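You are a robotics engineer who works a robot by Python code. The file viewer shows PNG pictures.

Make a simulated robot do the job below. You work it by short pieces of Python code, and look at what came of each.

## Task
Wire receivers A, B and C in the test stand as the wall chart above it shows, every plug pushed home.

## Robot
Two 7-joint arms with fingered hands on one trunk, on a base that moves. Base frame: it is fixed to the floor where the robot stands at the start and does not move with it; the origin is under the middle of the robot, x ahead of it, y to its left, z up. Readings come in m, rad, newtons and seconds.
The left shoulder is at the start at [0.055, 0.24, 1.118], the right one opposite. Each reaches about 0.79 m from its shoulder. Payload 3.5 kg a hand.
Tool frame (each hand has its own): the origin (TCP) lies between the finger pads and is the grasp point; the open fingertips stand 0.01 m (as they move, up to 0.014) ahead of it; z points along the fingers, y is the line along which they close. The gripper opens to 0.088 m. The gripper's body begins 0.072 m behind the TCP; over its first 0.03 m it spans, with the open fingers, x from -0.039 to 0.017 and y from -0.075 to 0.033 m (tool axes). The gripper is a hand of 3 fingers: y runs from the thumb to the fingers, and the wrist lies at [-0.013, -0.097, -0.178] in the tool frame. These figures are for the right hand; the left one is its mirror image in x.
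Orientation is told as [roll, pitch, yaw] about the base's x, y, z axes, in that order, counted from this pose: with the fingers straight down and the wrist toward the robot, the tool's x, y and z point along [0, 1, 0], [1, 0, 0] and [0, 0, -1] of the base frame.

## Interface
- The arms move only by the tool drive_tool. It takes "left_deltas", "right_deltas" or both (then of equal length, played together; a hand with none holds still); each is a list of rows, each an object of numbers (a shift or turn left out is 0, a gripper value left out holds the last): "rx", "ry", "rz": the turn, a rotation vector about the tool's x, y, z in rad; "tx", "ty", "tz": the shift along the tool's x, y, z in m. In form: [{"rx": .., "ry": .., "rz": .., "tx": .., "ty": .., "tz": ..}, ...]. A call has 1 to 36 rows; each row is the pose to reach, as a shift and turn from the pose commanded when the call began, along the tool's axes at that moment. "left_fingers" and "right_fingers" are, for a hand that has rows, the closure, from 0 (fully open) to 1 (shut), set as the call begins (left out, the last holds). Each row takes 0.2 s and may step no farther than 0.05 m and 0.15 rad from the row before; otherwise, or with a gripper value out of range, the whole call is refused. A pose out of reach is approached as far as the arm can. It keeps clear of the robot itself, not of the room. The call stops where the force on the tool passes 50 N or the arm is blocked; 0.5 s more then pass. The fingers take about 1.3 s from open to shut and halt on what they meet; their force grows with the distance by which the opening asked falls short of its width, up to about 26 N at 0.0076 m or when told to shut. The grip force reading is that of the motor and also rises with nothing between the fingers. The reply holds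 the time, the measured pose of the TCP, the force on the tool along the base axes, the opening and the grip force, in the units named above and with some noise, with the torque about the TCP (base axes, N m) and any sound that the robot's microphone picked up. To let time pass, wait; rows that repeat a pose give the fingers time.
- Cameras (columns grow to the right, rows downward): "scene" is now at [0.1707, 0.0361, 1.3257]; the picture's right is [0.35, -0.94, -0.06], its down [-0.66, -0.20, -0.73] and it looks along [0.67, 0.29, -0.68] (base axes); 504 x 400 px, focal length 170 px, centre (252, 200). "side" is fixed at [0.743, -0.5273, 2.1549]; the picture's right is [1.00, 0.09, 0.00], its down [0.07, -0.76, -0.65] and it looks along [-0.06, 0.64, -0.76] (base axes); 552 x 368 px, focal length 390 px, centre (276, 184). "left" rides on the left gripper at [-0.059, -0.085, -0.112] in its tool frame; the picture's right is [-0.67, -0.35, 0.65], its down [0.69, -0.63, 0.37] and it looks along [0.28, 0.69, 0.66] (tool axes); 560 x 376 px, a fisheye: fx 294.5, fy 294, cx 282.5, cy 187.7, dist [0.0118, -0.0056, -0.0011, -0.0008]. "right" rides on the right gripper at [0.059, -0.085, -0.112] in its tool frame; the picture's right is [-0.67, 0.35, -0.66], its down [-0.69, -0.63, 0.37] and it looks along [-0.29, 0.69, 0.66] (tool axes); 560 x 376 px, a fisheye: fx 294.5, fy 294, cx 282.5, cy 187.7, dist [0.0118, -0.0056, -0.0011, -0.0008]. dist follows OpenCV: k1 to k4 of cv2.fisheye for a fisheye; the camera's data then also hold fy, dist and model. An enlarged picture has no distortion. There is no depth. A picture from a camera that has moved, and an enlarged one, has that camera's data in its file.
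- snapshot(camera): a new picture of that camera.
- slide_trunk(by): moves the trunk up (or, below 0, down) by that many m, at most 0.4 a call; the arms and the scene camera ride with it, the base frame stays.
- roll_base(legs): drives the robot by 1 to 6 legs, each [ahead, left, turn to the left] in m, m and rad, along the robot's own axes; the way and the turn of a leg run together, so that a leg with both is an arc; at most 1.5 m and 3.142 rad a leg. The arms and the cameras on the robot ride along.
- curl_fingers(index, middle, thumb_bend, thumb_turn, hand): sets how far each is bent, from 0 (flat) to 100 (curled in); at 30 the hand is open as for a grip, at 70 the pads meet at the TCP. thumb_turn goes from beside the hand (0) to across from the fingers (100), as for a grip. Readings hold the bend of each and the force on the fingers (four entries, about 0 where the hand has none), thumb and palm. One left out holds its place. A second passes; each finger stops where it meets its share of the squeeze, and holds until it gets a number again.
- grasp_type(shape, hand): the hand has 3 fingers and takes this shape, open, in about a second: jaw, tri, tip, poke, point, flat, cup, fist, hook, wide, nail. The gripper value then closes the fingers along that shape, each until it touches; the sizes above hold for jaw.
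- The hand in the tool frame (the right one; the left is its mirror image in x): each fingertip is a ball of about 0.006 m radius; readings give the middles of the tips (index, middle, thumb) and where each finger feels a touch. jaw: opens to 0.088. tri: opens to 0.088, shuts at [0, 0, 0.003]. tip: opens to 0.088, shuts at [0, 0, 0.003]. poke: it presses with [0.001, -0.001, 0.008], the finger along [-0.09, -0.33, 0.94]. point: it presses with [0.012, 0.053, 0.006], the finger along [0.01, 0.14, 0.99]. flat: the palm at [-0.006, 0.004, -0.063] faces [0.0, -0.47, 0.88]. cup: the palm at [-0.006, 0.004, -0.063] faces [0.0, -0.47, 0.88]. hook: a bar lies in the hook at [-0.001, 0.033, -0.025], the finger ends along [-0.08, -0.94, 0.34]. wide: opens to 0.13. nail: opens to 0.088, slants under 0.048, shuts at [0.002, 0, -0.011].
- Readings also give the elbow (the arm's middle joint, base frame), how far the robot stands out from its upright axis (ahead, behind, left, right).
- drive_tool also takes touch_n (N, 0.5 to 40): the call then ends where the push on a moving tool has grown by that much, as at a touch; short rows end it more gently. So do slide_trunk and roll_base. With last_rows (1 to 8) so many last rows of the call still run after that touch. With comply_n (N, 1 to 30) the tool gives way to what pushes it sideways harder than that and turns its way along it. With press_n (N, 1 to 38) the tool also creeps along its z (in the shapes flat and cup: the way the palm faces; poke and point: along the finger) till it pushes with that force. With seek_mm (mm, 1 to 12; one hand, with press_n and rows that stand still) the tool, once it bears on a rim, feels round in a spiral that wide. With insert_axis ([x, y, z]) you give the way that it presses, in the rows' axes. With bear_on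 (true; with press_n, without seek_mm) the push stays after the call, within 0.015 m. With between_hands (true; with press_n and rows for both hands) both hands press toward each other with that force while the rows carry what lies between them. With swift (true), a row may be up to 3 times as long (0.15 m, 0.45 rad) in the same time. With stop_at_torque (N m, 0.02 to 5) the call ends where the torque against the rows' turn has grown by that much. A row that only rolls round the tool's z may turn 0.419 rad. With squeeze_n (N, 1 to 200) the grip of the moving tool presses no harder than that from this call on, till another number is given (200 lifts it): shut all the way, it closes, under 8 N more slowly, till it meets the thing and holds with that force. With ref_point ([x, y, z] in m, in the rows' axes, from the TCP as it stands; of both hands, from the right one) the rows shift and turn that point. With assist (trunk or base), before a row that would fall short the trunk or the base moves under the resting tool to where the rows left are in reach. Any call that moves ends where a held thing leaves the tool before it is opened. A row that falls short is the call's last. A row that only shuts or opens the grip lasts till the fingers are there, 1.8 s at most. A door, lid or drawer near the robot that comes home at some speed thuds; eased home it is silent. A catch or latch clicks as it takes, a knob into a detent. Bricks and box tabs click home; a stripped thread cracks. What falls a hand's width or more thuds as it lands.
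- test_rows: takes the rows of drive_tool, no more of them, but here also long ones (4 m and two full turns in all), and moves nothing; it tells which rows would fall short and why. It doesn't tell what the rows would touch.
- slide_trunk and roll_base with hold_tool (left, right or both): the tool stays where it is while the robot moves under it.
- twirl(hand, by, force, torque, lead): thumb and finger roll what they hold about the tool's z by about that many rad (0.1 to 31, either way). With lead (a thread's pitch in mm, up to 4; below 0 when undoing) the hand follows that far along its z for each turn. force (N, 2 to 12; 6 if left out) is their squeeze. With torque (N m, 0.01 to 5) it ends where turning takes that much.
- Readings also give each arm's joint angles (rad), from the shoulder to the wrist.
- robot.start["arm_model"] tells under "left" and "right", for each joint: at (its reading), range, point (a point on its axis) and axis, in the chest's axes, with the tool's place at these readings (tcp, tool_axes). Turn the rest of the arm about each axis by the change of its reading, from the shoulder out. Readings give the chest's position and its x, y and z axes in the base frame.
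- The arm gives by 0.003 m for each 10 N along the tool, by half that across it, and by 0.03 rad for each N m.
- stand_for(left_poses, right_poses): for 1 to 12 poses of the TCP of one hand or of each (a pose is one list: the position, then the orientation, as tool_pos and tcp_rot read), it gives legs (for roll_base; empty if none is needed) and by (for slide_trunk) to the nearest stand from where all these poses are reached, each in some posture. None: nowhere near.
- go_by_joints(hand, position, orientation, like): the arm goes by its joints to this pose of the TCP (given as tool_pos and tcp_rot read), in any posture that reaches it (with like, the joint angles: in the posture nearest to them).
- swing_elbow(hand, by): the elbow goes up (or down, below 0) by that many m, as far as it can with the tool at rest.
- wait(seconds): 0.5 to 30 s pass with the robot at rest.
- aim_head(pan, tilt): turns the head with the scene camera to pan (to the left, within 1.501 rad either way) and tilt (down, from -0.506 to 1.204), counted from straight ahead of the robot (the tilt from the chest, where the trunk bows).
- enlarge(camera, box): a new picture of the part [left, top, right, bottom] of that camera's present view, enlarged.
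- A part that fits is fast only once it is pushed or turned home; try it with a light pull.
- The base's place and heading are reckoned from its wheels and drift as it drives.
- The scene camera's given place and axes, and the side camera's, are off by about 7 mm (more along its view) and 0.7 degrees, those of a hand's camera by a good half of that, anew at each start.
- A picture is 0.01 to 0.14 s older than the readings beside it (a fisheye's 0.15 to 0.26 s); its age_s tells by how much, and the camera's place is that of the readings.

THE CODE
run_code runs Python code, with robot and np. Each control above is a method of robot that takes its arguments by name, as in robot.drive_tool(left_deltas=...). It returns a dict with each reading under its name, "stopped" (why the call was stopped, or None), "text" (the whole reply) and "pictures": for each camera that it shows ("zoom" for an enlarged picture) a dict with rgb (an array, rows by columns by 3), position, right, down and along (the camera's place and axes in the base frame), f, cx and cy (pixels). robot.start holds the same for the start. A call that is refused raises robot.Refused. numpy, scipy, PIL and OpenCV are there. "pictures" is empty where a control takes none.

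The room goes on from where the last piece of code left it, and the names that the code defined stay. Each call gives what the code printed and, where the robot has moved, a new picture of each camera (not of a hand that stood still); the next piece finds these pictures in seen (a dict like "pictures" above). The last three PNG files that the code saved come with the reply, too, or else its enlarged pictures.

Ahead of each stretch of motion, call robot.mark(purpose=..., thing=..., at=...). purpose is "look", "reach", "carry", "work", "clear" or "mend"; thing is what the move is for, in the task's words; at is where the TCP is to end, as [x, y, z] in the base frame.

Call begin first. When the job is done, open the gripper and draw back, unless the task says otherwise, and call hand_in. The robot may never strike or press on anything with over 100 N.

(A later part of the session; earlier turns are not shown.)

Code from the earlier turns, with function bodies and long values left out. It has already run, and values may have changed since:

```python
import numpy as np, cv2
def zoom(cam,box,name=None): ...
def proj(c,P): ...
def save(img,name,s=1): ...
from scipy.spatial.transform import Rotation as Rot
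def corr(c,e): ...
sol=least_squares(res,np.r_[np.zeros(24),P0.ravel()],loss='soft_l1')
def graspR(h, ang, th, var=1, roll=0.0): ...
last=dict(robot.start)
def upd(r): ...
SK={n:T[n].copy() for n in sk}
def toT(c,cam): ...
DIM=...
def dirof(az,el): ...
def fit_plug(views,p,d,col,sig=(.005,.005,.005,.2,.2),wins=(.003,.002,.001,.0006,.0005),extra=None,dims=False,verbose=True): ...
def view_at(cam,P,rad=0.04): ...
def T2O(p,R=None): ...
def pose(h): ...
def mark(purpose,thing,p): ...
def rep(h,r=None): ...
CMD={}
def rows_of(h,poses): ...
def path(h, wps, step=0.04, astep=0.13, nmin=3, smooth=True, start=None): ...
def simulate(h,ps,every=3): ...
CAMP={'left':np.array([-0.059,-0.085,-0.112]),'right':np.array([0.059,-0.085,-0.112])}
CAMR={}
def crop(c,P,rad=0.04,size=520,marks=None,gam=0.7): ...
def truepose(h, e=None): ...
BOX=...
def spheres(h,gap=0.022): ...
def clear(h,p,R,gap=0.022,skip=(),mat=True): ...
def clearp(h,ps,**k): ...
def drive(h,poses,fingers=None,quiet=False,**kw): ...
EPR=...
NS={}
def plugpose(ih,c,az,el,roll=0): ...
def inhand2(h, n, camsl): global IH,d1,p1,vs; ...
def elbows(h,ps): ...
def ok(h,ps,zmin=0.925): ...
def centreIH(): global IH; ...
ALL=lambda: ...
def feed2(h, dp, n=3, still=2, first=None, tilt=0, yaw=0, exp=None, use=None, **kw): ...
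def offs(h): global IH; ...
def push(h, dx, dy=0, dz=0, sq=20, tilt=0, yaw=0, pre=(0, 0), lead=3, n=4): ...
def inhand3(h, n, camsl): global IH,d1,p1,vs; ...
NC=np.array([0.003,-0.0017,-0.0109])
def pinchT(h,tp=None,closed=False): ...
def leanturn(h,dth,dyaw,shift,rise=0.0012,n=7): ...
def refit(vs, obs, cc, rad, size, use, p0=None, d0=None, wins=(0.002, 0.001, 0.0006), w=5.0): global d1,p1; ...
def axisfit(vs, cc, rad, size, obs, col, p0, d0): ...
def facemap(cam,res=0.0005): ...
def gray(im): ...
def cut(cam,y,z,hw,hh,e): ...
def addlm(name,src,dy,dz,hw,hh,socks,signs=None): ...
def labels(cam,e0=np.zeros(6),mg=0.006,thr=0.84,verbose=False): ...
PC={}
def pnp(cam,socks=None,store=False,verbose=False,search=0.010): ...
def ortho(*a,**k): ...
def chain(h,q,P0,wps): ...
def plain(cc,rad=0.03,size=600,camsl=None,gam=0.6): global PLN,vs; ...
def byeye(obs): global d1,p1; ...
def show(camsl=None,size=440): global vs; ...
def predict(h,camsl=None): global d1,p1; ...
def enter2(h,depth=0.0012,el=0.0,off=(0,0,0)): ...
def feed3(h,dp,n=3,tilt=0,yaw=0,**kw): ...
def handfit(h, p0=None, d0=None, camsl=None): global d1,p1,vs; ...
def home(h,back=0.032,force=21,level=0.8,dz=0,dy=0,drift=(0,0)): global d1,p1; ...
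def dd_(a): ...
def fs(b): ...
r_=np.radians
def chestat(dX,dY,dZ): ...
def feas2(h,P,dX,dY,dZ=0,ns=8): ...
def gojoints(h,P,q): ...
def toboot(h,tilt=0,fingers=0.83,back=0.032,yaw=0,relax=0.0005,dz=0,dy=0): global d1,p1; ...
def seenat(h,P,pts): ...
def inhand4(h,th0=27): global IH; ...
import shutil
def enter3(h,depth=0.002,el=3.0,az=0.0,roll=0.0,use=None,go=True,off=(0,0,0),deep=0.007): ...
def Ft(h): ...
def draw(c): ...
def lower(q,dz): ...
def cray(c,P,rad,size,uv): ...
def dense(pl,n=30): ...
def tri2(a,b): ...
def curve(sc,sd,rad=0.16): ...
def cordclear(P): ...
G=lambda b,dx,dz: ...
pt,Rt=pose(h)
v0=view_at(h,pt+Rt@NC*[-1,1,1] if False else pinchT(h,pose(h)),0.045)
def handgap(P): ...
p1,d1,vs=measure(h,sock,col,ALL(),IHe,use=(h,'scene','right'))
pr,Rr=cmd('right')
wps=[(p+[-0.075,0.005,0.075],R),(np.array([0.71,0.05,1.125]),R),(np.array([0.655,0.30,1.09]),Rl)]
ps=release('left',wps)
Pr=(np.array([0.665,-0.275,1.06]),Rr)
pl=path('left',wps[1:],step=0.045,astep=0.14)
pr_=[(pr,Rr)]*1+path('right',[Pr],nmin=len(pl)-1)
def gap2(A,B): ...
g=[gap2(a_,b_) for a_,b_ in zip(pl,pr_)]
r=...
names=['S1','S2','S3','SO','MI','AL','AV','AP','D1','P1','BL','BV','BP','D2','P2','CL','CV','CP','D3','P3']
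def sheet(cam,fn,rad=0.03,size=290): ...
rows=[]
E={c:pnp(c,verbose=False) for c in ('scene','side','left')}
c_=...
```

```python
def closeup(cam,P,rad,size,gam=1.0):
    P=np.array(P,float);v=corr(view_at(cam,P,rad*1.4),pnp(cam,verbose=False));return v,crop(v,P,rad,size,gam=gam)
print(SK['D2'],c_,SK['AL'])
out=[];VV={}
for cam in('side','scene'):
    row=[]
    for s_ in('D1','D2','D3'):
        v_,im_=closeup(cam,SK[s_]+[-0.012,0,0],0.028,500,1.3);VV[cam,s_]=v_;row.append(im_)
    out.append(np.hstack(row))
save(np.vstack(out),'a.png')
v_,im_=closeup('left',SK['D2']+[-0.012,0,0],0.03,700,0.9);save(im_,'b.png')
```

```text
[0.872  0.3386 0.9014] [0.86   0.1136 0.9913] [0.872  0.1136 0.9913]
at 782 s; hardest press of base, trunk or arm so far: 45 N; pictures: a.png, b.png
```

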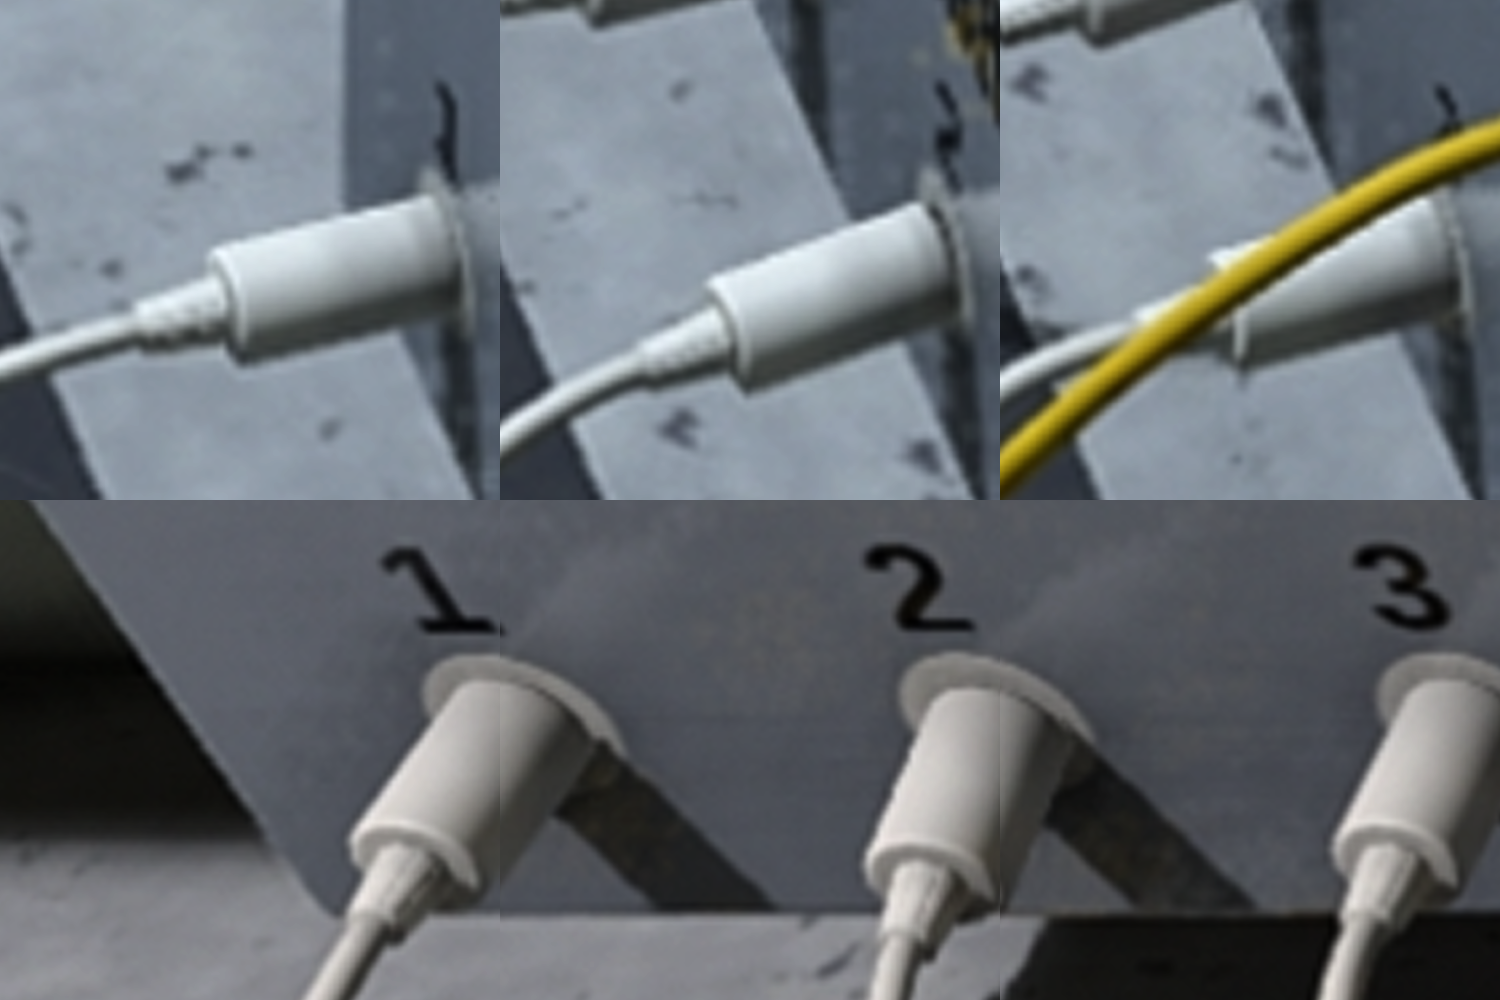

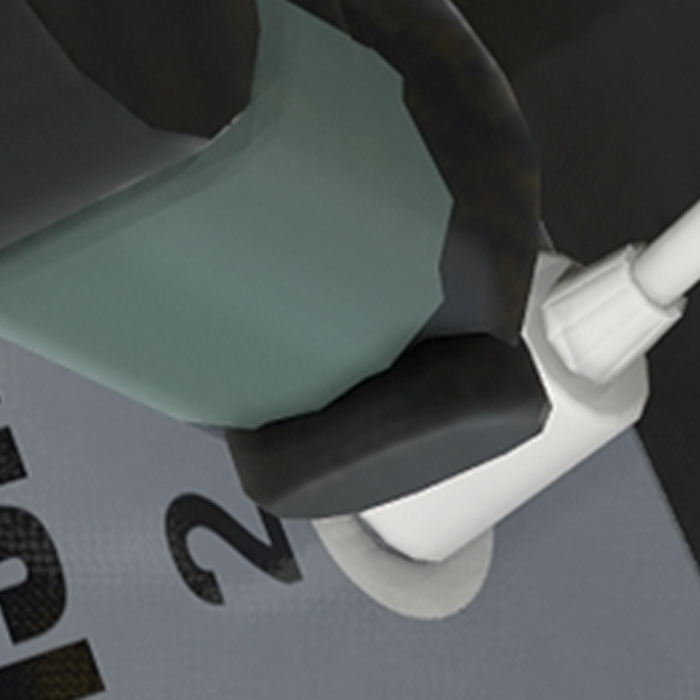

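```python
import gc
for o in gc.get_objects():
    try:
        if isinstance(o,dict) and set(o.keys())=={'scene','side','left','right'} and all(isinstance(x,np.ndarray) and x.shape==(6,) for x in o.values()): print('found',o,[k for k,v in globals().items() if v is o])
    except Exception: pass
import glob, linecache
print([f for f in glob.glob('*') if not f.endswith('.png')][:40])
hits=[]
for k,v in linecache.cache.items():
    if len(v)>2:
        for l in v[2]:
            if l.lstrip().startswith(('E=','E[')) or ';E=' in l or ';E[' in l or ' E[c' in l and '=' in l: hits.append((k,l.strip()[:230]))
for x in hits[:40]: print(x)
print(CAMP,CAMR)
print({k:(v0[k] if k!='rgb' else None) for k in v0})
```

```text
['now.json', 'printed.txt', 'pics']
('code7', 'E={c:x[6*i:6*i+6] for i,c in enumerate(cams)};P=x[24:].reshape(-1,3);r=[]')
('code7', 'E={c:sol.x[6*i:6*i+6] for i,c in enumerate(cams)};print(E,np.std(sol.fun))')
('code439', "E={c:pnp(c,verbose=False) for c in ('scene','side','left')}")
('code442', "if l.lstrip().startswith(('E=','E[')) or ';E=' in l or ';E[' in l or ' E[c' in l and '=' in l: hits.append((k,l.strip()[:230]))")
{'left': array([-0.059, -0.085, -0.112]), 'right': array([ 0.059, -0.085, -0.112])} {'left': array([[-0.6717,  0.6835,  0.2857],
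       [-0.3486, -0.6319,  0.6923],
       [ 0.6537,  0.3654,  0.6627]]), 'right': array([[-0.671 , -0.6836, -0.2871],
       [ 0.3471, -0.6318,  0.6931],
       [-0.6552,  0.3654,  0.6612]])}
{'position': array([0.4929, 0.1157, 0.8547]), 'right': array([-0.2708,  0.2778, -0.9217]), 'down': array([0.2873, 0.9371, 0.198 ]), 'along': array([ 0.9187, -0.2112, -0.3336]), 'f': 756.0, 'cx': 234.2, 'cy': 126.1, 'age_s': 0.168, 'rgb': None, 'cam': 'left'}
at 782 s; hardest press of base, trunk or arm so far: 45 N; pictures: none, as the robot has not moved
```

```python
E={c:sol.x[6*i:6*i+6].copy() for i,c in enumerate(['scene','side','left','right'])};PC.clear()
for c in ('scene','side','left'): pnp(c,verbose=True)
rws=[]
for cam in('side','scene'):
    row=[]
    for s_ in('D2','AL','D1'):
        P_=SK[s_]+[-0.014,0,0];v_,im_=closeup(cam,P_,0.026,500,1.2);VV[cam,s_]=v_;im_=im_.copy()
        cen=proj(v_,P_);k=250/(0.026*v_['f']/((P_-v_['position'])@v_['along']))
        for x in(-0.0255,0):
            ring=np.array([(proj(v_,SK[s_]+[x,0.007*np.cos(t),0.007*np.sin(t)])-cen)*k+250 for t in np.linspace(0,6.283,40)])
            for q in ring: cv2.circle(im_,tuple(int(round(a)) for a in q),1,(255,0,0),-1)
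        row.append(im_)
    rws.append(np.hstack(row))
save(np.vstack(rws),'a.png')
```

```text
scene pnp 17 [-6.5 -1.2 -2.5  4.1  2.1  4.9] res mm 0.04
at 789 s; hardest press of base, trunk or arm so far: 45 N; pictures: a.png
```

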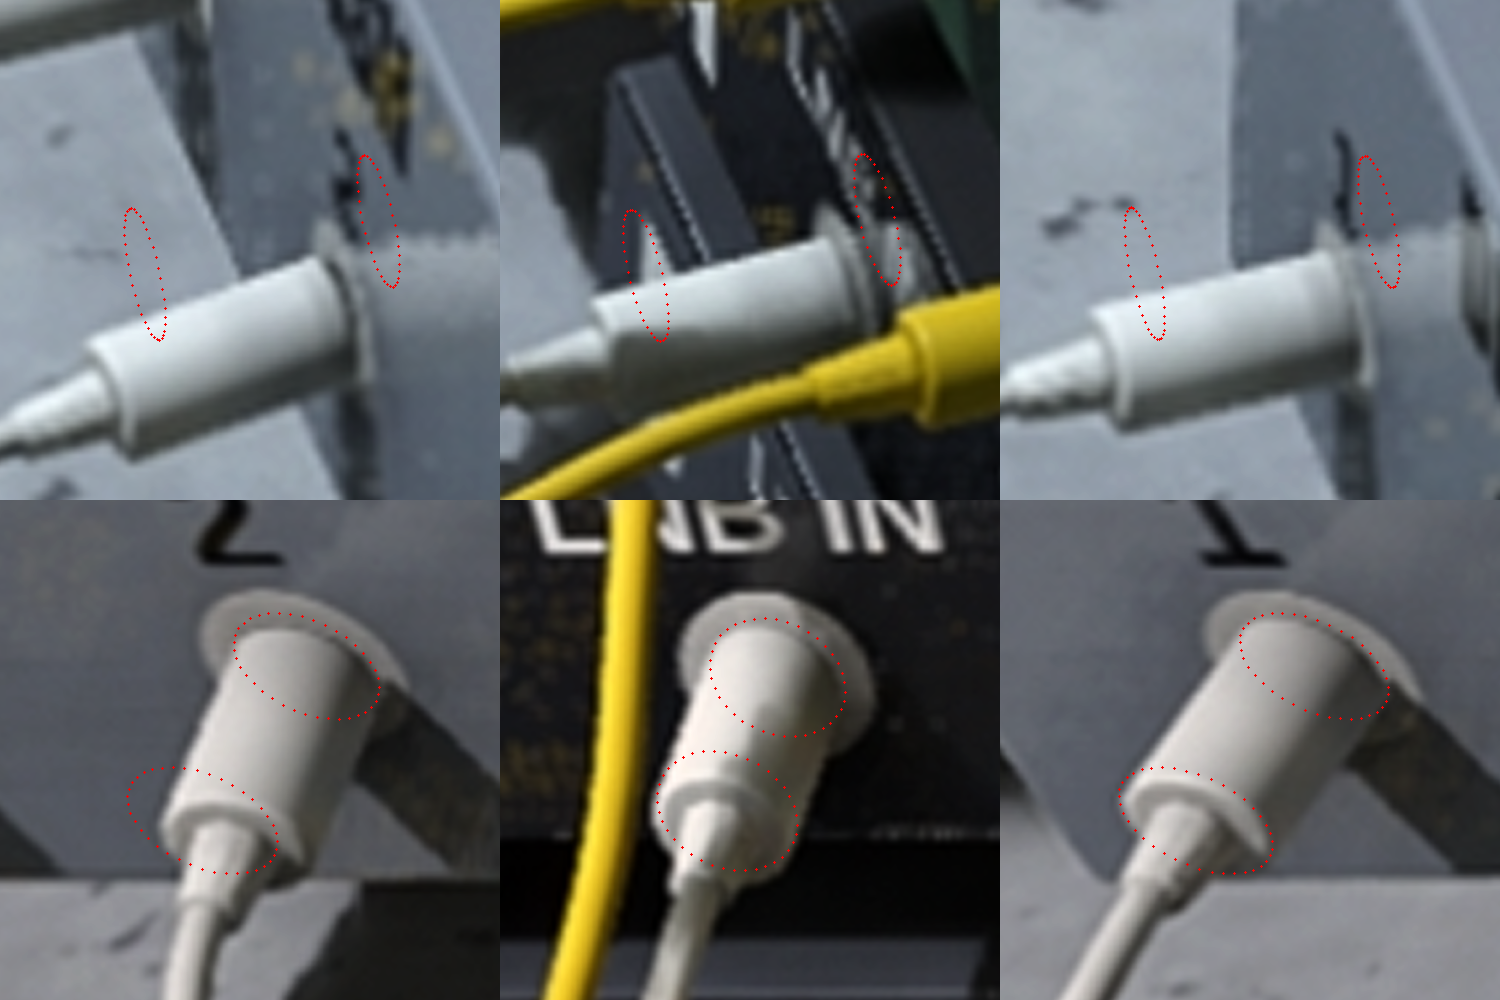

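```python
def Mof(c):
    M=np.array([c['right'],c['down'],c['along']]).T;U,_,Vt=np.linalg.svd(M);return U@Vt
def diffE(pos0,M0,c): return np.r_[M0.T@(c['position']-pos0),Rot.from_matrix(M0.T@Mof(c)).as_rotvec()]
print([v['cam'] for v in vs])
E['side']=np.zeros(6);raw=toT(robot.snapshot(camera='side')['pictures']['side'],'side')
E['side']=diffE(raw['position'],Mof(raw),vs[2]);EPR['side']=(None,np.zeros(6));print('side',E['side'])
E['left']=diffE(pt+Rt@CAMP['left'],Mof(dict(zip(('right','down','along'),(Rt@CAMR['left']).T))),v0);print('left',E['left'],pt)
PC.clear();e1=pnp('scene',verbose=True);E['scene']=E['scene']+e1;EPR.pop('left',None);PC.clear()
for c in ('scene','side','left'): print(c,pnp(c,verbose=True),NS[c])
def overl(cams_,socks_,R_=0.007):
    rws=[]
    for cam in cams_:
        row=[]
        for s_ in socks_:
            P_=SK[s_]+[-0.014,0,0];v_,im_=closeup(cam,P_,0.026,500,1.2);VV[cam,s_]=v_;im_=im_.copy()
            cen=proj(v_,P_);k=250/(0.026*v_['f']/((P_-v_['position'])@v_['along']))
            for x in(-0.0255,0):
                ring=np.array([(proj(v_,SK[s_]+[x,R_*np.cos(t),R_*np.sin(t)])-cen)*k+250 for t in np.linspace(0,6.283,40)])
                for q in ring: cv2.circle(im_,tuple(int(round(a)) for a in q),1,(255,0,0),-1)
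            row.append(im_)
        rws.append(np.hstack(row))
    save(np.vstack(rws),'a.png')
overl(('side','scene'),('D2','AL','D1'))
```

```text
['left', 'scene', 'side']
side [-0.0042 -0.0016 -0.0067  0.0013 -0.0042 -0.0017]
left [-0.007  -0.0008  0.0045  0.0061 -0.0081  0.0037] [0.6313 0.1158 0.8007]
scene pnp 17 [-6.5 -1.2 -2.5  3.9  2.1  4.9] res mm 0.04
scene pnp 22 [-0.4  0.1  0.   0.1  0.6  0.4] res mm 0.04
scene [-0.0004  0.0001  0.      0.0001  0.0006  0.0004] 22
side pnp 11 [-0.4  0.1 -0.2  0.1  0.3 -0.1] res mm 0.04
side [-0.0004  0.0001 -0.0002  0.0001  0.0003 -0.0001] 11
left pnp 10 [2.8 3.  0.4 1.9 0.5 0.7] res mm 0.06
left [0.0028 0.003  0.0004 0.0019 0.0005 0.0007] 10
at 797 s; hardest press of base, trunk or arm so far: 45 N; pictures: a.png
```

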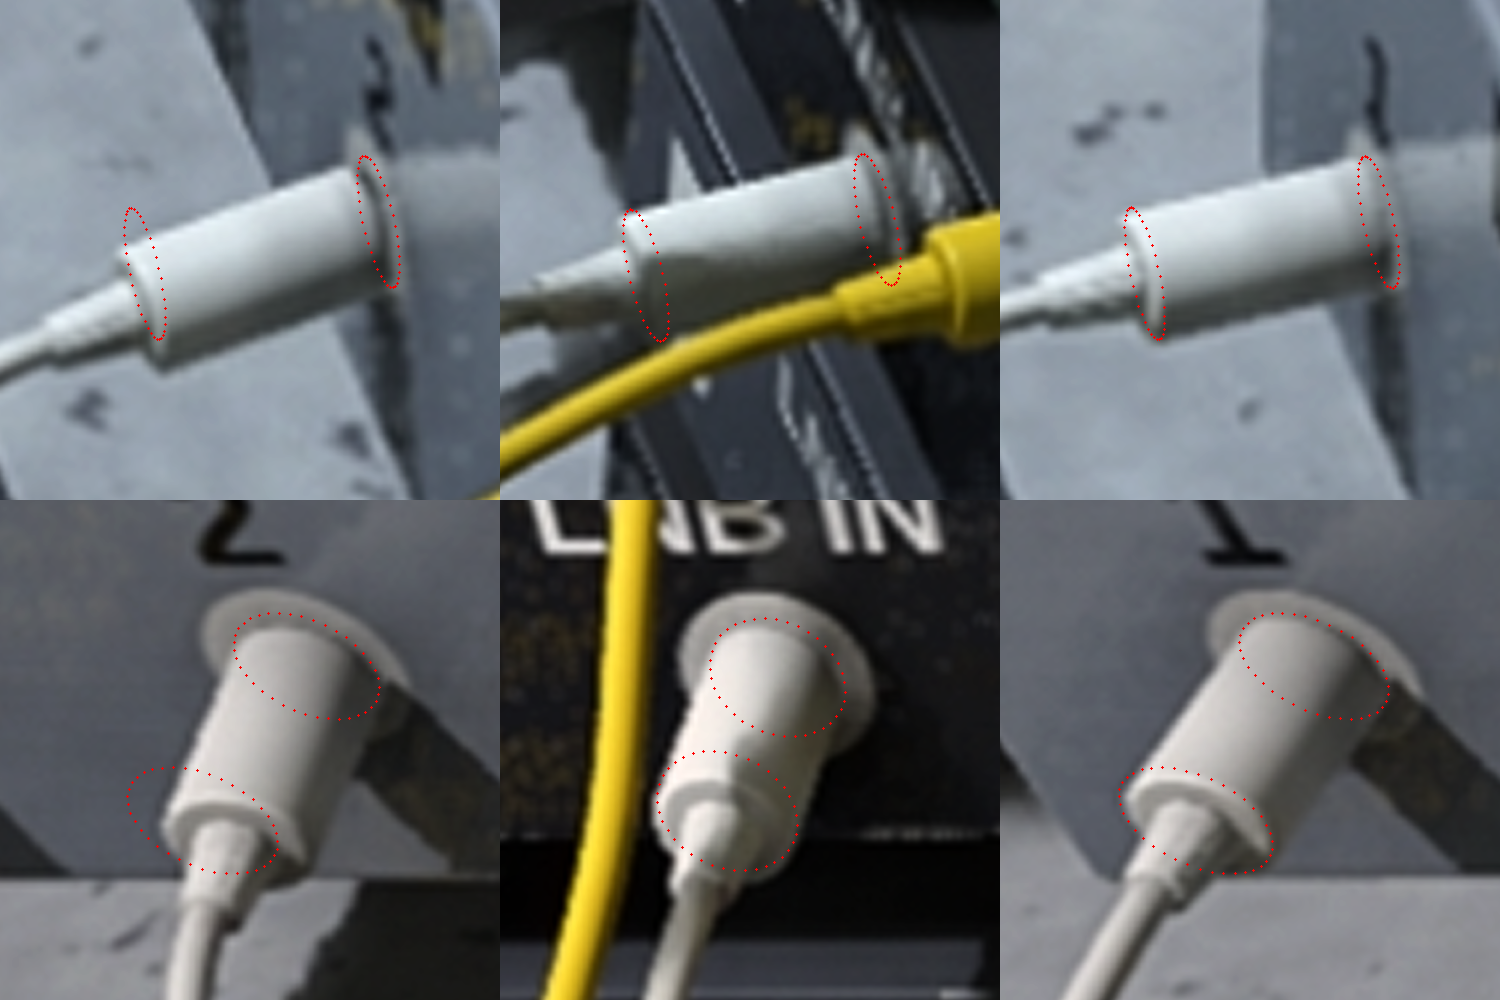

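```python
def rear(s_,uvs,uvc):
    P_=SK[s_]+[-0.014,0,0];x,e_=tri2(cray(VV['side',s_],P_,0.026,500,uvs),cray(VV['scene',s_],P_,0.026,500,uvc));print(s_,np.round((x-SK[s_]-[-0.0255,0,0])*1000,1),round(e_*1000,1))
rear('D2',(140,310),(232,344));rear('AL',(140,277),(224,331));rear('D1',(142,278),(194,330))
overl(('side','scene'),('BL','CL','D3'));shutil.copy('a.png','b.png')
overl(('side','scene'),('S1','BV','CV'),0.006)
```

```text
D2 [-1.4 -2.9 -2. ] 0.2
AL [-0.1  1.1 -2. ] 0.7
D1 [-0.1  0.7 -1.2] 0.2
at 802 s; hardest press of base, trunk or arm so far: 45 N; pictures: b.png, a.png
```

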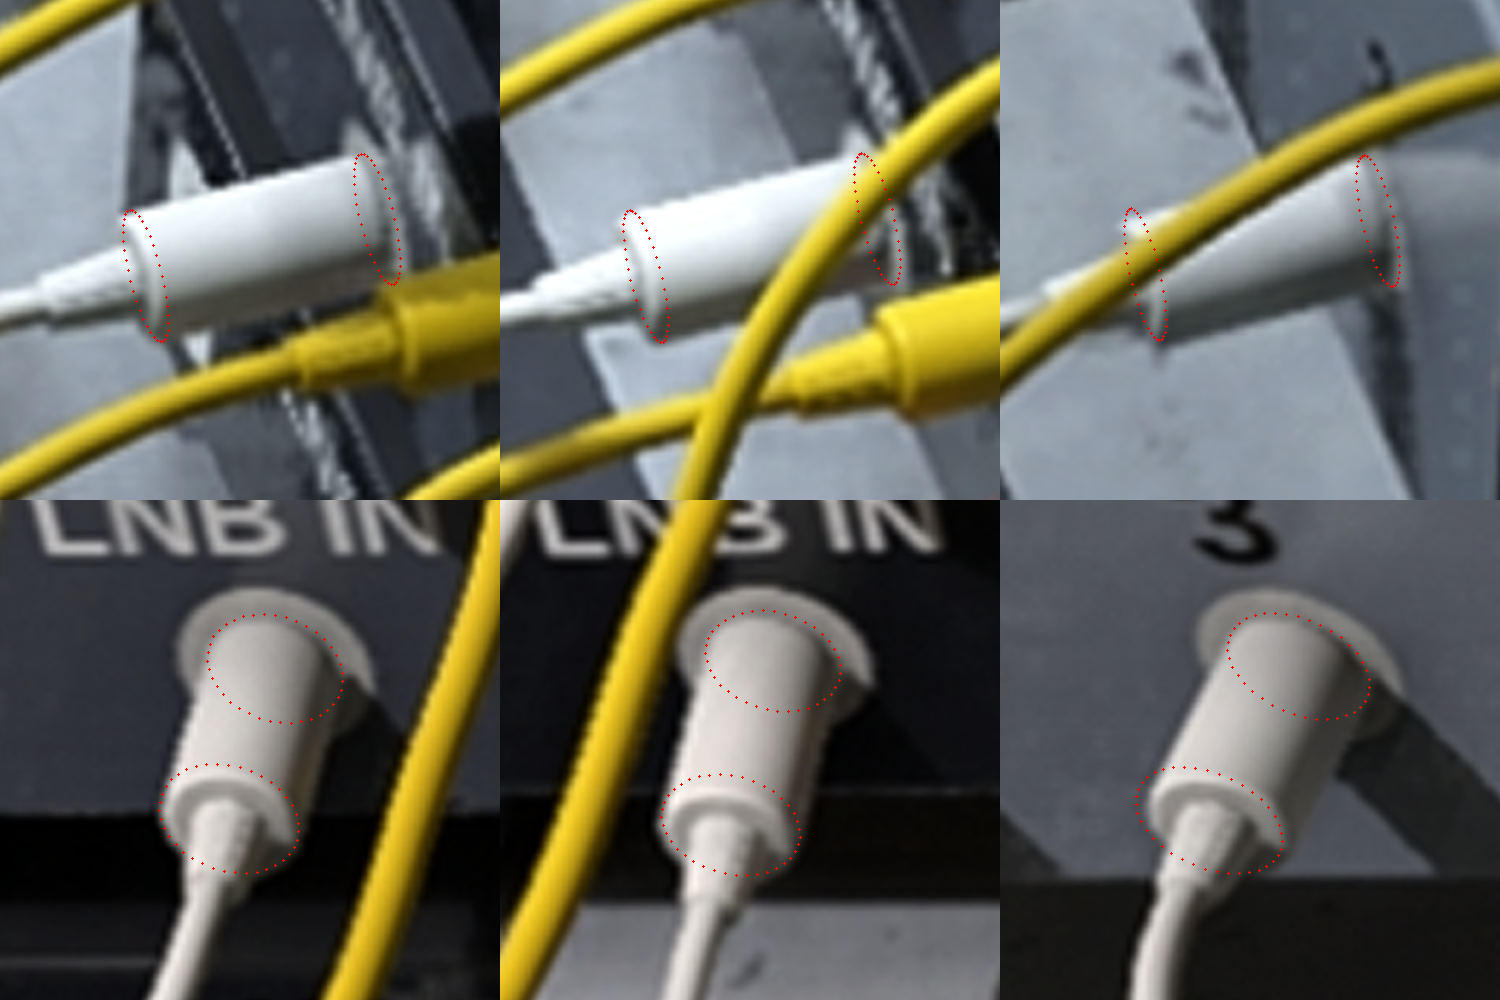

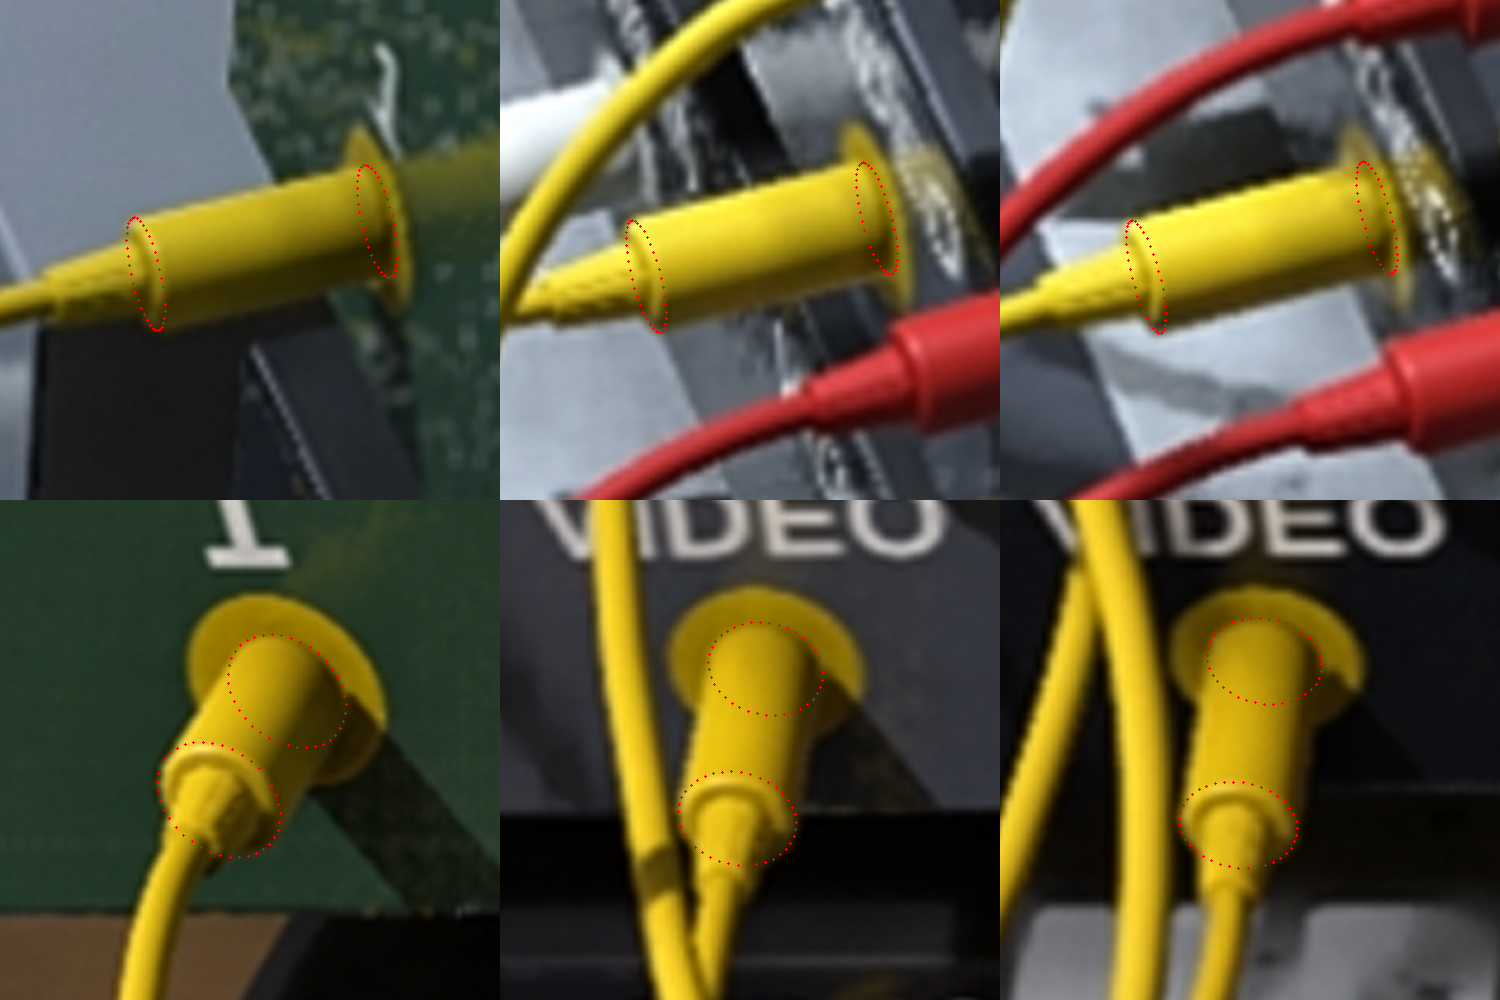

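```python
h='left';sock='D2';col='w'
boot=SK[sock]+[-0.0325,-0.0040,-0.0018]
Rb_=graspR(h,r_(2),r_(27),2,0);NCl=NC*[-1,1,1]
PB=lambda c:(np.array(c)-Rb_@NCl,Rb_)
hov=PB(boot+[-0.010,0,0.028])
ps=path(h,[PB(boot+[-0.06,-0.005,0.085]),hov],step=0.04)+[hov]
simulate(h,ps,every=2);print(ok(h,ps,zmin=0.935));clearp(h,ps,gap=0.06,skip=(sock,))
print(clear(h,*PB(boot+[0,0,0.001]),gap=0.016,skip=(sock,)),clear(h,*PB(SK[sock]+[-0.029,0,0]),gap=0.008,skip=(sock,)))
simulate(h,ps+[PB(boot),PB(SK[sock]+[-0.022,0,0])],every=20)
# the wall shelf on the left
sc=corr(toT(robot.snapshot(camera='scene')['pictures']['scene'],'scene'),pnp('scene'));sd_=toT(robot.snapshot(camera='side')['pictures']['side'],'side')
def rayc(c,u,v):
    d=c['along']+(u-c['cx'])/c['f']*c['right']+(v-c['cy'])/c['f']*c['down'];return np.array(c['position']),d/np.linalg.norm(d)
print('shelf near corner',tri2(rayc(sc,71,116),rayc(sd_,265,107)))
```

```text
[0.668 0.303 1.079] [ 0.79  1.64 -0.13  1.7   2.61 -1.6  -0.69] 0.0 [0.35 0.46 1.13]
    [0.721 0.314 1.033] [ 0.9   1.44 -0.25  1.54  2.47 -1.64 -0.81] 0.0 [0.39 0.45 1.09]
    [0.777 0.326 0.985] [ 1.    1.24 -0.31  1.28  2.36 -1.69 -1.  ] 0.0 [0.43 0.42 1.06]
    [0.826 0.332 0.932] [ 1.11  1.06 -0.36  0.96  2.25 -1.7  -1.2 ] 0.0 [0.47 0.38 1.04]
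    [0.837 0.333 0.919] [ 1.14  1.01 -0.37  0.86  2.22 -1.7  -1.26] 0.0 [0.49 0.37 1.04]
min margin 0.25
elbow lowest [0.486 0.373 1.036] row 7 end [0.49 0.37 1.04] ikerr 0.000
True
clearance 13.7 mm thDIP-D1 row 7/9
(np.float64(0.0022110765442698733), 'idxPIP', 'D3') (np.float64(0.006657977376466784), 'idxPIP', 'D3')
    [0.668 0.303 1.079] [ 0.79  1.64 -0.13  1.7   2.61 -1.6  -0.69] 0.0 [0.35 0.46 1.13]
    [0.858 0.337 0.893] [ 1.24  0.91 -0.38  0.59  2.17 -1.7  -1.42] 0.0 [0.51 0.34 1.04]
min margin 0.25
shelf near corner (array([0.8038, 0.4215, 1.1456]), np.float64(0.044255620548713154))
at 804 s; hardest press of base, trunk or arm so far: 45 N; pictures: scene, side
```

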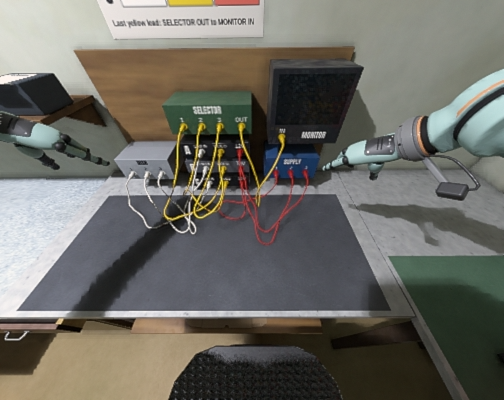

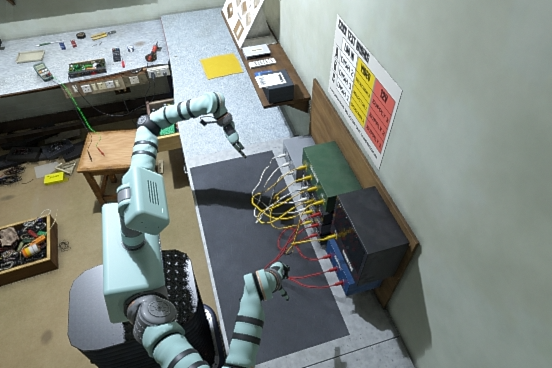

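```python
za=corr(toT(zoom('scene',[0,60,130,160]),'scene'),pnp('scene'));zb=toT(zoom('side',[235,45,325,125]),'side')
Ha=za['rgb'].shape;Hb=zb['rgb'].shape;print(Ha,Hb)
H_=max(Ha[0],Hb[0]);pad=lambda im:np.vstack([im,np.zeros((H_-im.shape[0],im.shape[1],3),np.uint8)])
save(np.hstack([pad((255*(np.asarray(za['rgb'])/255.)**0.6).astype(np.uint8)),pad((255*(np.asarray(zb['rgb'])/255.)**0.7).astype(np.uint8))]),'a.png')
```

```text
(400, 504, 3) (368, 552, 3)
at 806 s; hardest press of base, trunk or arm so far: 45 N; pictures: a.png
```

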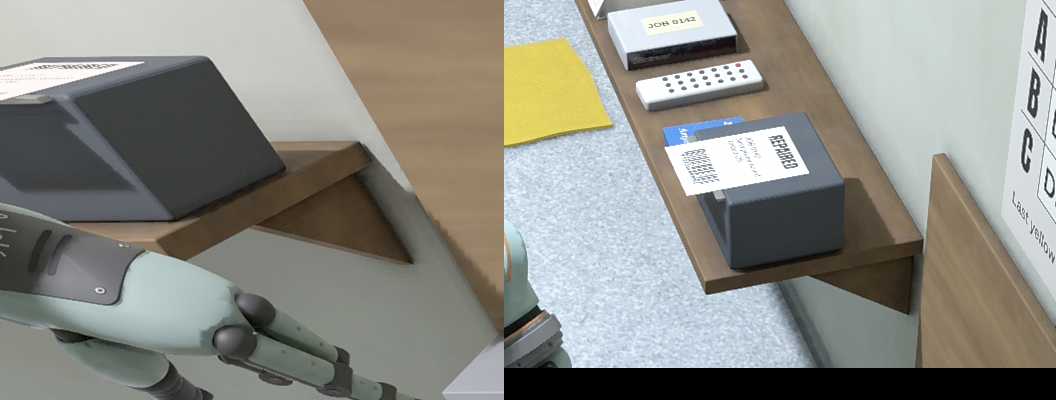

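```python
c1=tri2(rayc(za,156,238),rayc(zb,704-504,281));c2=tri2(rayc(za,360,141),rayc(zb,922-504,239));c3=tri2(rayc(za,412,263),rayc(zb,909-504,313));print(c1,c2,c3)
BOX['shelf']=([c1[0][0]-0.005,c1[0][1]-0.005,c1[0][2]-0.025],[1.05,1.2,c1[0][2]+0.09])
for roll in(0,-4,-8):
  for yaw in (0,3):
    Rb_=graspR(h,r_(yaw),r_(27),2,r_(roll))
    P_=PB(boot+[0,0,0.001]);nm,C,rr=spheres(h,0.016);W=C@P_[1].T+P_[0]
    def dist(s_):
        q=SK[s_]+np.c_[np.clip(W[:,0]-SK[s_][0],-0.0255,0),np.zeros((len(W),2))];d=np.linalg.norm(W-q,axis=1)-rr-0.007;return nm[d.argmin()],round(d.min()*1000,1)
    lo,hi=map(np.array,BOX['shelf']);ds=np.linalg.norm(np.maximum(0,np.maximum(lo-W,W-hi)),axis=1)-rr
    print(roll,yaw,dist('D1'),dist('D3'),'shelf',round(ds.min()*1000),clear(h,*PB(SK[sock]+[-0.029,0,0]),gap=0.008,skip=('D1','D2','D3')))
```

```text
(array([0.8007, 0.4812, 1.1278]), np.float64(0.0016365657041937565)) (array([1.0116, 0.4828, 1.1267]), np.float64(0.0009789948590557397)) (array([1.0146, 0.5078, 1.0187]), np.float64(0.0008130899971401721))
0 0 ('thDIP', np.float64(15.7)) ('idxPIP', np.float64(9.0)) shelf 16 (np.float64(0.011721518394808679), 'wrist', 'shelf')
0 3 ('thDIP', np.float64(16.0)) ('idxPIP', np.float64(7.5)) shelf 20 (np.float64(0.014793560324136375), 'midPIP', 'dish')
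-4 0 ('thDIP', np.float64(15.7)) ('idxPIP', np.float64(11.4)) shelf 15 (np.float64(0.010937105452766584), 'wrist', 'shelf')
-4 3 ('thDIP', np.float64(15.9)) ('idxPIP', np.float64(10.1)) shelf 18 (np.float64(0.014144272500212225), 'wrist', 'shelf')
-8 0 ('thDIP', np.float64(15.9)) ('idxPIP', np.float64(14.0)) shelf 17 (np.float64(0.013545108102250465), 'wrist', 'shelf')
-8 3 ('thDIP', np.float64(16.1)) ('idxPIP', np.float64(12.8)) shelf 20 (np.float64(0.014965449553393635), 'midPIP', 'dish')
at 806 s; hardest press of base, trunk or arm so far: 45 N; pictures: none, as the robot has not moved
```

```python
def shelfgap(P,gap=0.016):
    nm,C,rr=spheres(h,gap);W=C@P[1].T+P[0];lo,hi=map(np.array,BOX['shelf']);ds=np.linalg.norm(np.maximum(0,np.maximum(lo-W,W-hi)),axis=1)-rr;return round(ds.min()*1000)
def nbgap(P,gap=0.016):
    nm,C,rr=spheres(h,gap);W=C@P[1].T+P[0];o=[]
    for s_ in('D1','D3'):
        q=SK[s_]+np.c_[np.clip(W[:,0]-SK[s_][0],-0.04,0),np.zeros((len(W),2))];d=np.linalg.norm(W-q,axis=1)-rr-0.007;o.append((nm[d.argmin()],float(round(d.min()*1000,1))))
    return o
Rb_=graspR(h,r_(4),r_(37),2,r_(-4))
hov=PB(boot+[-0.016,0,0.022])
ps=path(h,[PB(boot+[-0.11,-0.01,0.075]),hov],step=0.04)+[hov]
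fin=[PB(boot+[0,0,0.001]),PB(SK[sock]+[-0.029,0,0])]
simulate(h,ps+fin,every=2);print(ok(h,ps+fin,zmin=0.935));print([shelfgap(P) for P in ps+fin]);print([nbgap(P) for P in ps[-2:]+fin])
print(clear(h,*fin[1],gap=0.008,skip=('D1','D2','D3')));print([cordclear(P)[0] for P in ps])
```

```text
[0.665 0.303 1.076] [ 0.7   1.66 -0.06  1.73  2.6  -1.54 -0.72] 0.0 [0.34 0.46 1.13]
    [0.706 0.314 1.016] [ 0.59  1.47 -0.02  1.69  2.4  -1.42 -0.95] 0.0 [0.35 0.46 1.07]
    [0.754 0.325 0.959] [ 0.63  1.26 -0.07  1.53  2.25 -1.37 -1.17] 0.0 [0.38 0.44 1.02]
    [0.818 0.331 0.923] [ 0.87  1.09 -0.2   1.19  2.19 -1.44 -1.32] 0.0 [0.43 0.41 1.  ]
    [0.833 0.333 0.915] [ 0.92  1.04 -0.22  1.09  2.17 -1.45 -1.37] 0.0 [0.45 0.4  1.  ]
    [0.852 0.337 0.895] [ 1.    0.97 -0.24  0.92  2.15 -1.47 -1.47] 0.0 [0.47 0.38 1.  ]
min margin 0.26
elbow lowest [0.465 0.38  0.999] row 9 end [0.47 0.38 1.  ] ikerr 0.000
True
[169, 155, 141, 126, 102, 72, 49, 40, 40, 42, 38]
[[('thDIP', 22.5), ('idxDIP', 24.7)], [('thDIP', 22.5), ('idxDIP', 24.7)], [('thDIP', 15.1), ('idxPIP', 4.5)], [('thDIP', 11.1), ('idxPIP', 7.4)]]
(np.float64(0.01822262404165321), 'midPIP', 'dish')
[158, 138, 120, 109, 107, 119, 137, 145, 145]
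at 809 s; hardest press of base, trunk or arm so far: 45 N; pictures: scene, side
```

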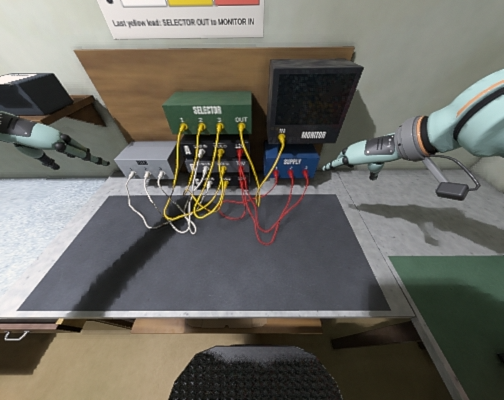

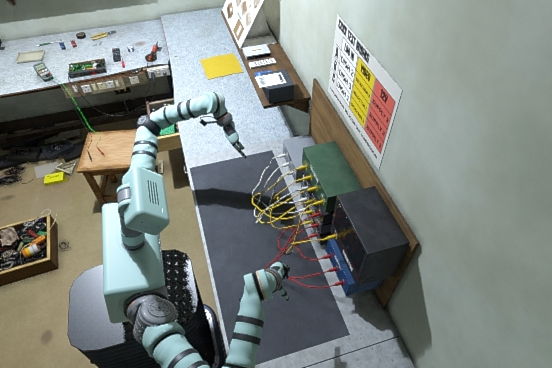

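```python
Rb_=graspR(h,r_(4),r_(37),2,r_(-7))
hov=PB(boot+[-0.014,0,0.020])
ps=path(h,[PB(boot+[-0.11,-0.01,0.075]),hov],step=0.04)+[hov]*2
assert ok(h,ps,zmin=0.935) and min(shelfgap(P) for P in ps)>30
mark('mend','white lead plug in DISH 2',PB(SK[sock]+[-0.029,0,0])[0])
r=drive(h,ps,fingers=0.83);print(last[h+'_fingertips'])
print(pnp(h,verbose=True),NS[h]);tp=truepose(h);print('true-reading',np.round((tp[0]-pose(h)[0])*1000,1),'pinch-boot',np.round((pinchT(h,tp,closed=True)-boot)*1000,1))
def look(P,rad=0.04,size=500,cams_=('left','scene','side')):
    tp=truepose(h);T=tp[0]+np.array(last[h+'_fingertips'])[[0,2]]@tp[1].T;ims=[]
    for cam in cams_:
        v_=corr(view_at(cam,np.array(P),rad*1.4),pnp(cam));ims.append(crop(v_,np.array(P),rad,size,marks=list(T)+[boot],gam=0.9))
    save(np.hstack(ims),'a.png')
look(boot+[0,0,0.008])
```

```text
elbow lowest [0.435 0.405 1.   ] row 6 end [0.45 0.39 1.  ] ikerr 0.000
t 813.5 left p [0.8346 0.3328 0.9133] F [ 0.3  0.3 -0.7] w 0.0159 g 0.1 ff [0.0, 0.0, 0.0, 0.0, 0.0, 0.0] q [ 0.91  1.02 -0.18  1.08  2.2  -1.46 -1.38] stop: None
  >> hardest press of base, trunk or arm so far: 45 N | stops so far: 1
[[-0.0021, 0.014, -0.0117], [0.0071, -0.0029, -0.0397], [-0.0028, -0.0143, -0.0125]]
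left pnp 22 [ 2.4  1.6  1.4  2.6 -0.7 -2.5] res mm 0.04
[ 0.0024  0.0016  0.0014  0.0026 -0.0007 -0.0025] 22
true-reading [ 1.4  0.6 -1.9] pinch-boot [-12.6   0.7  18.5]
at 814 s; hardest press of base, trunk or arm so far: 45 N; pictures: scene, left, side, a.png
```

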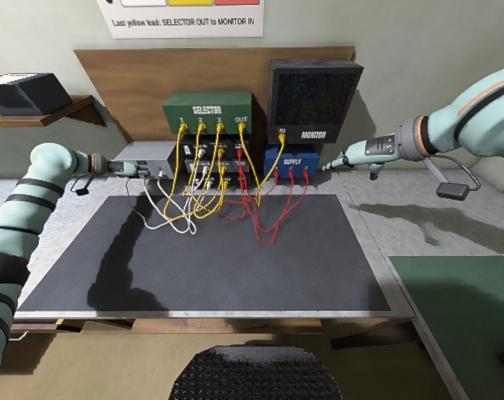

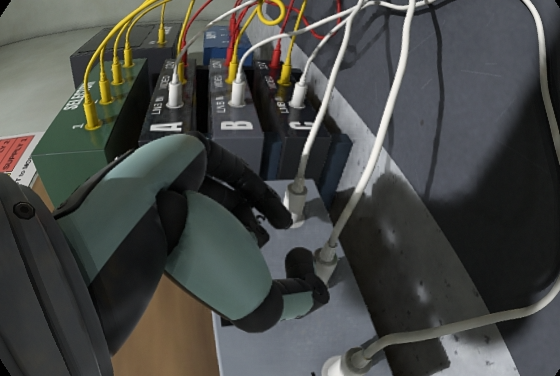

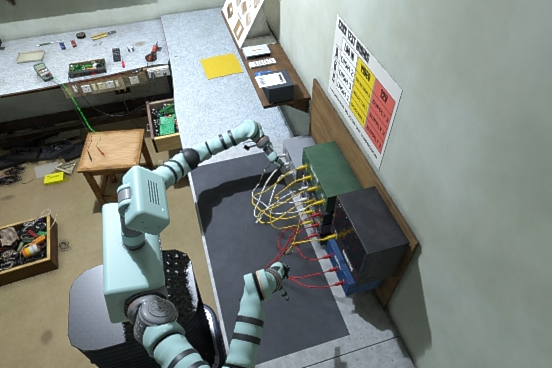

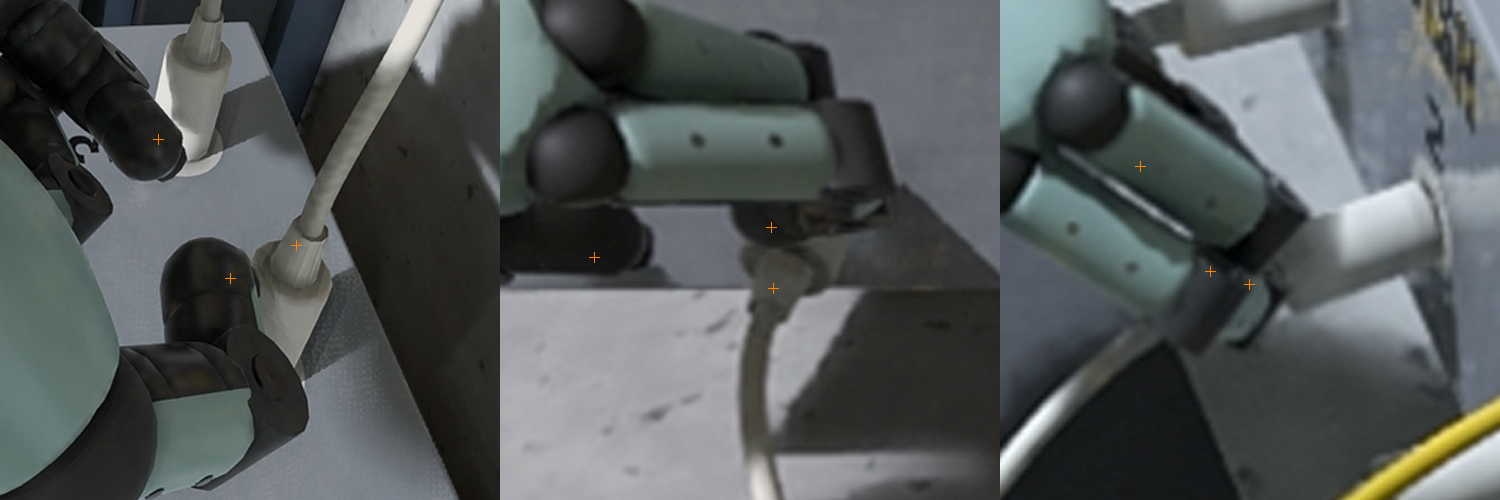

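```python
ims=[]
for s_ in('AL','BL','CL','S1'):
    v_,im_=closeup('left',SK[s_]+[-0.012,0,0],0.025,380,0.8);ims.append(im_)
save(np.hstack(ims),'b.png')
def intool(v,P,pts): return [np.round(proj(v,q),1) for q in pts]
# fingertip overlay in the hand camera: with stored view v0 (old table) and now
T0=pt+np.array([[-0.0033,0.0076,-0.0107],[-0.0022,-0.0102,-0.0121]])@Rt.T
i0=crop(v0,T0.mean(0),0.03,500,marks=T0)
pm,Rm=pose(h);T1=pm+np.array(last[h+'_fingertips'])[[0,2]]@Rm.T;vn=view_at(h,T1.mean(0),0.045);i1=crop(vn,T1.mean(0),0.03,500,marks=T1)
i2=crop(vs[0],SK['MI']+[-0.03,0,0],0.03,500)
save(np.hstack([i0,i1]),'a.png')
```

```text
at 814 s; hardest press of base, trunk or arm so far: 45 N; pictures: b.png, a.png
```

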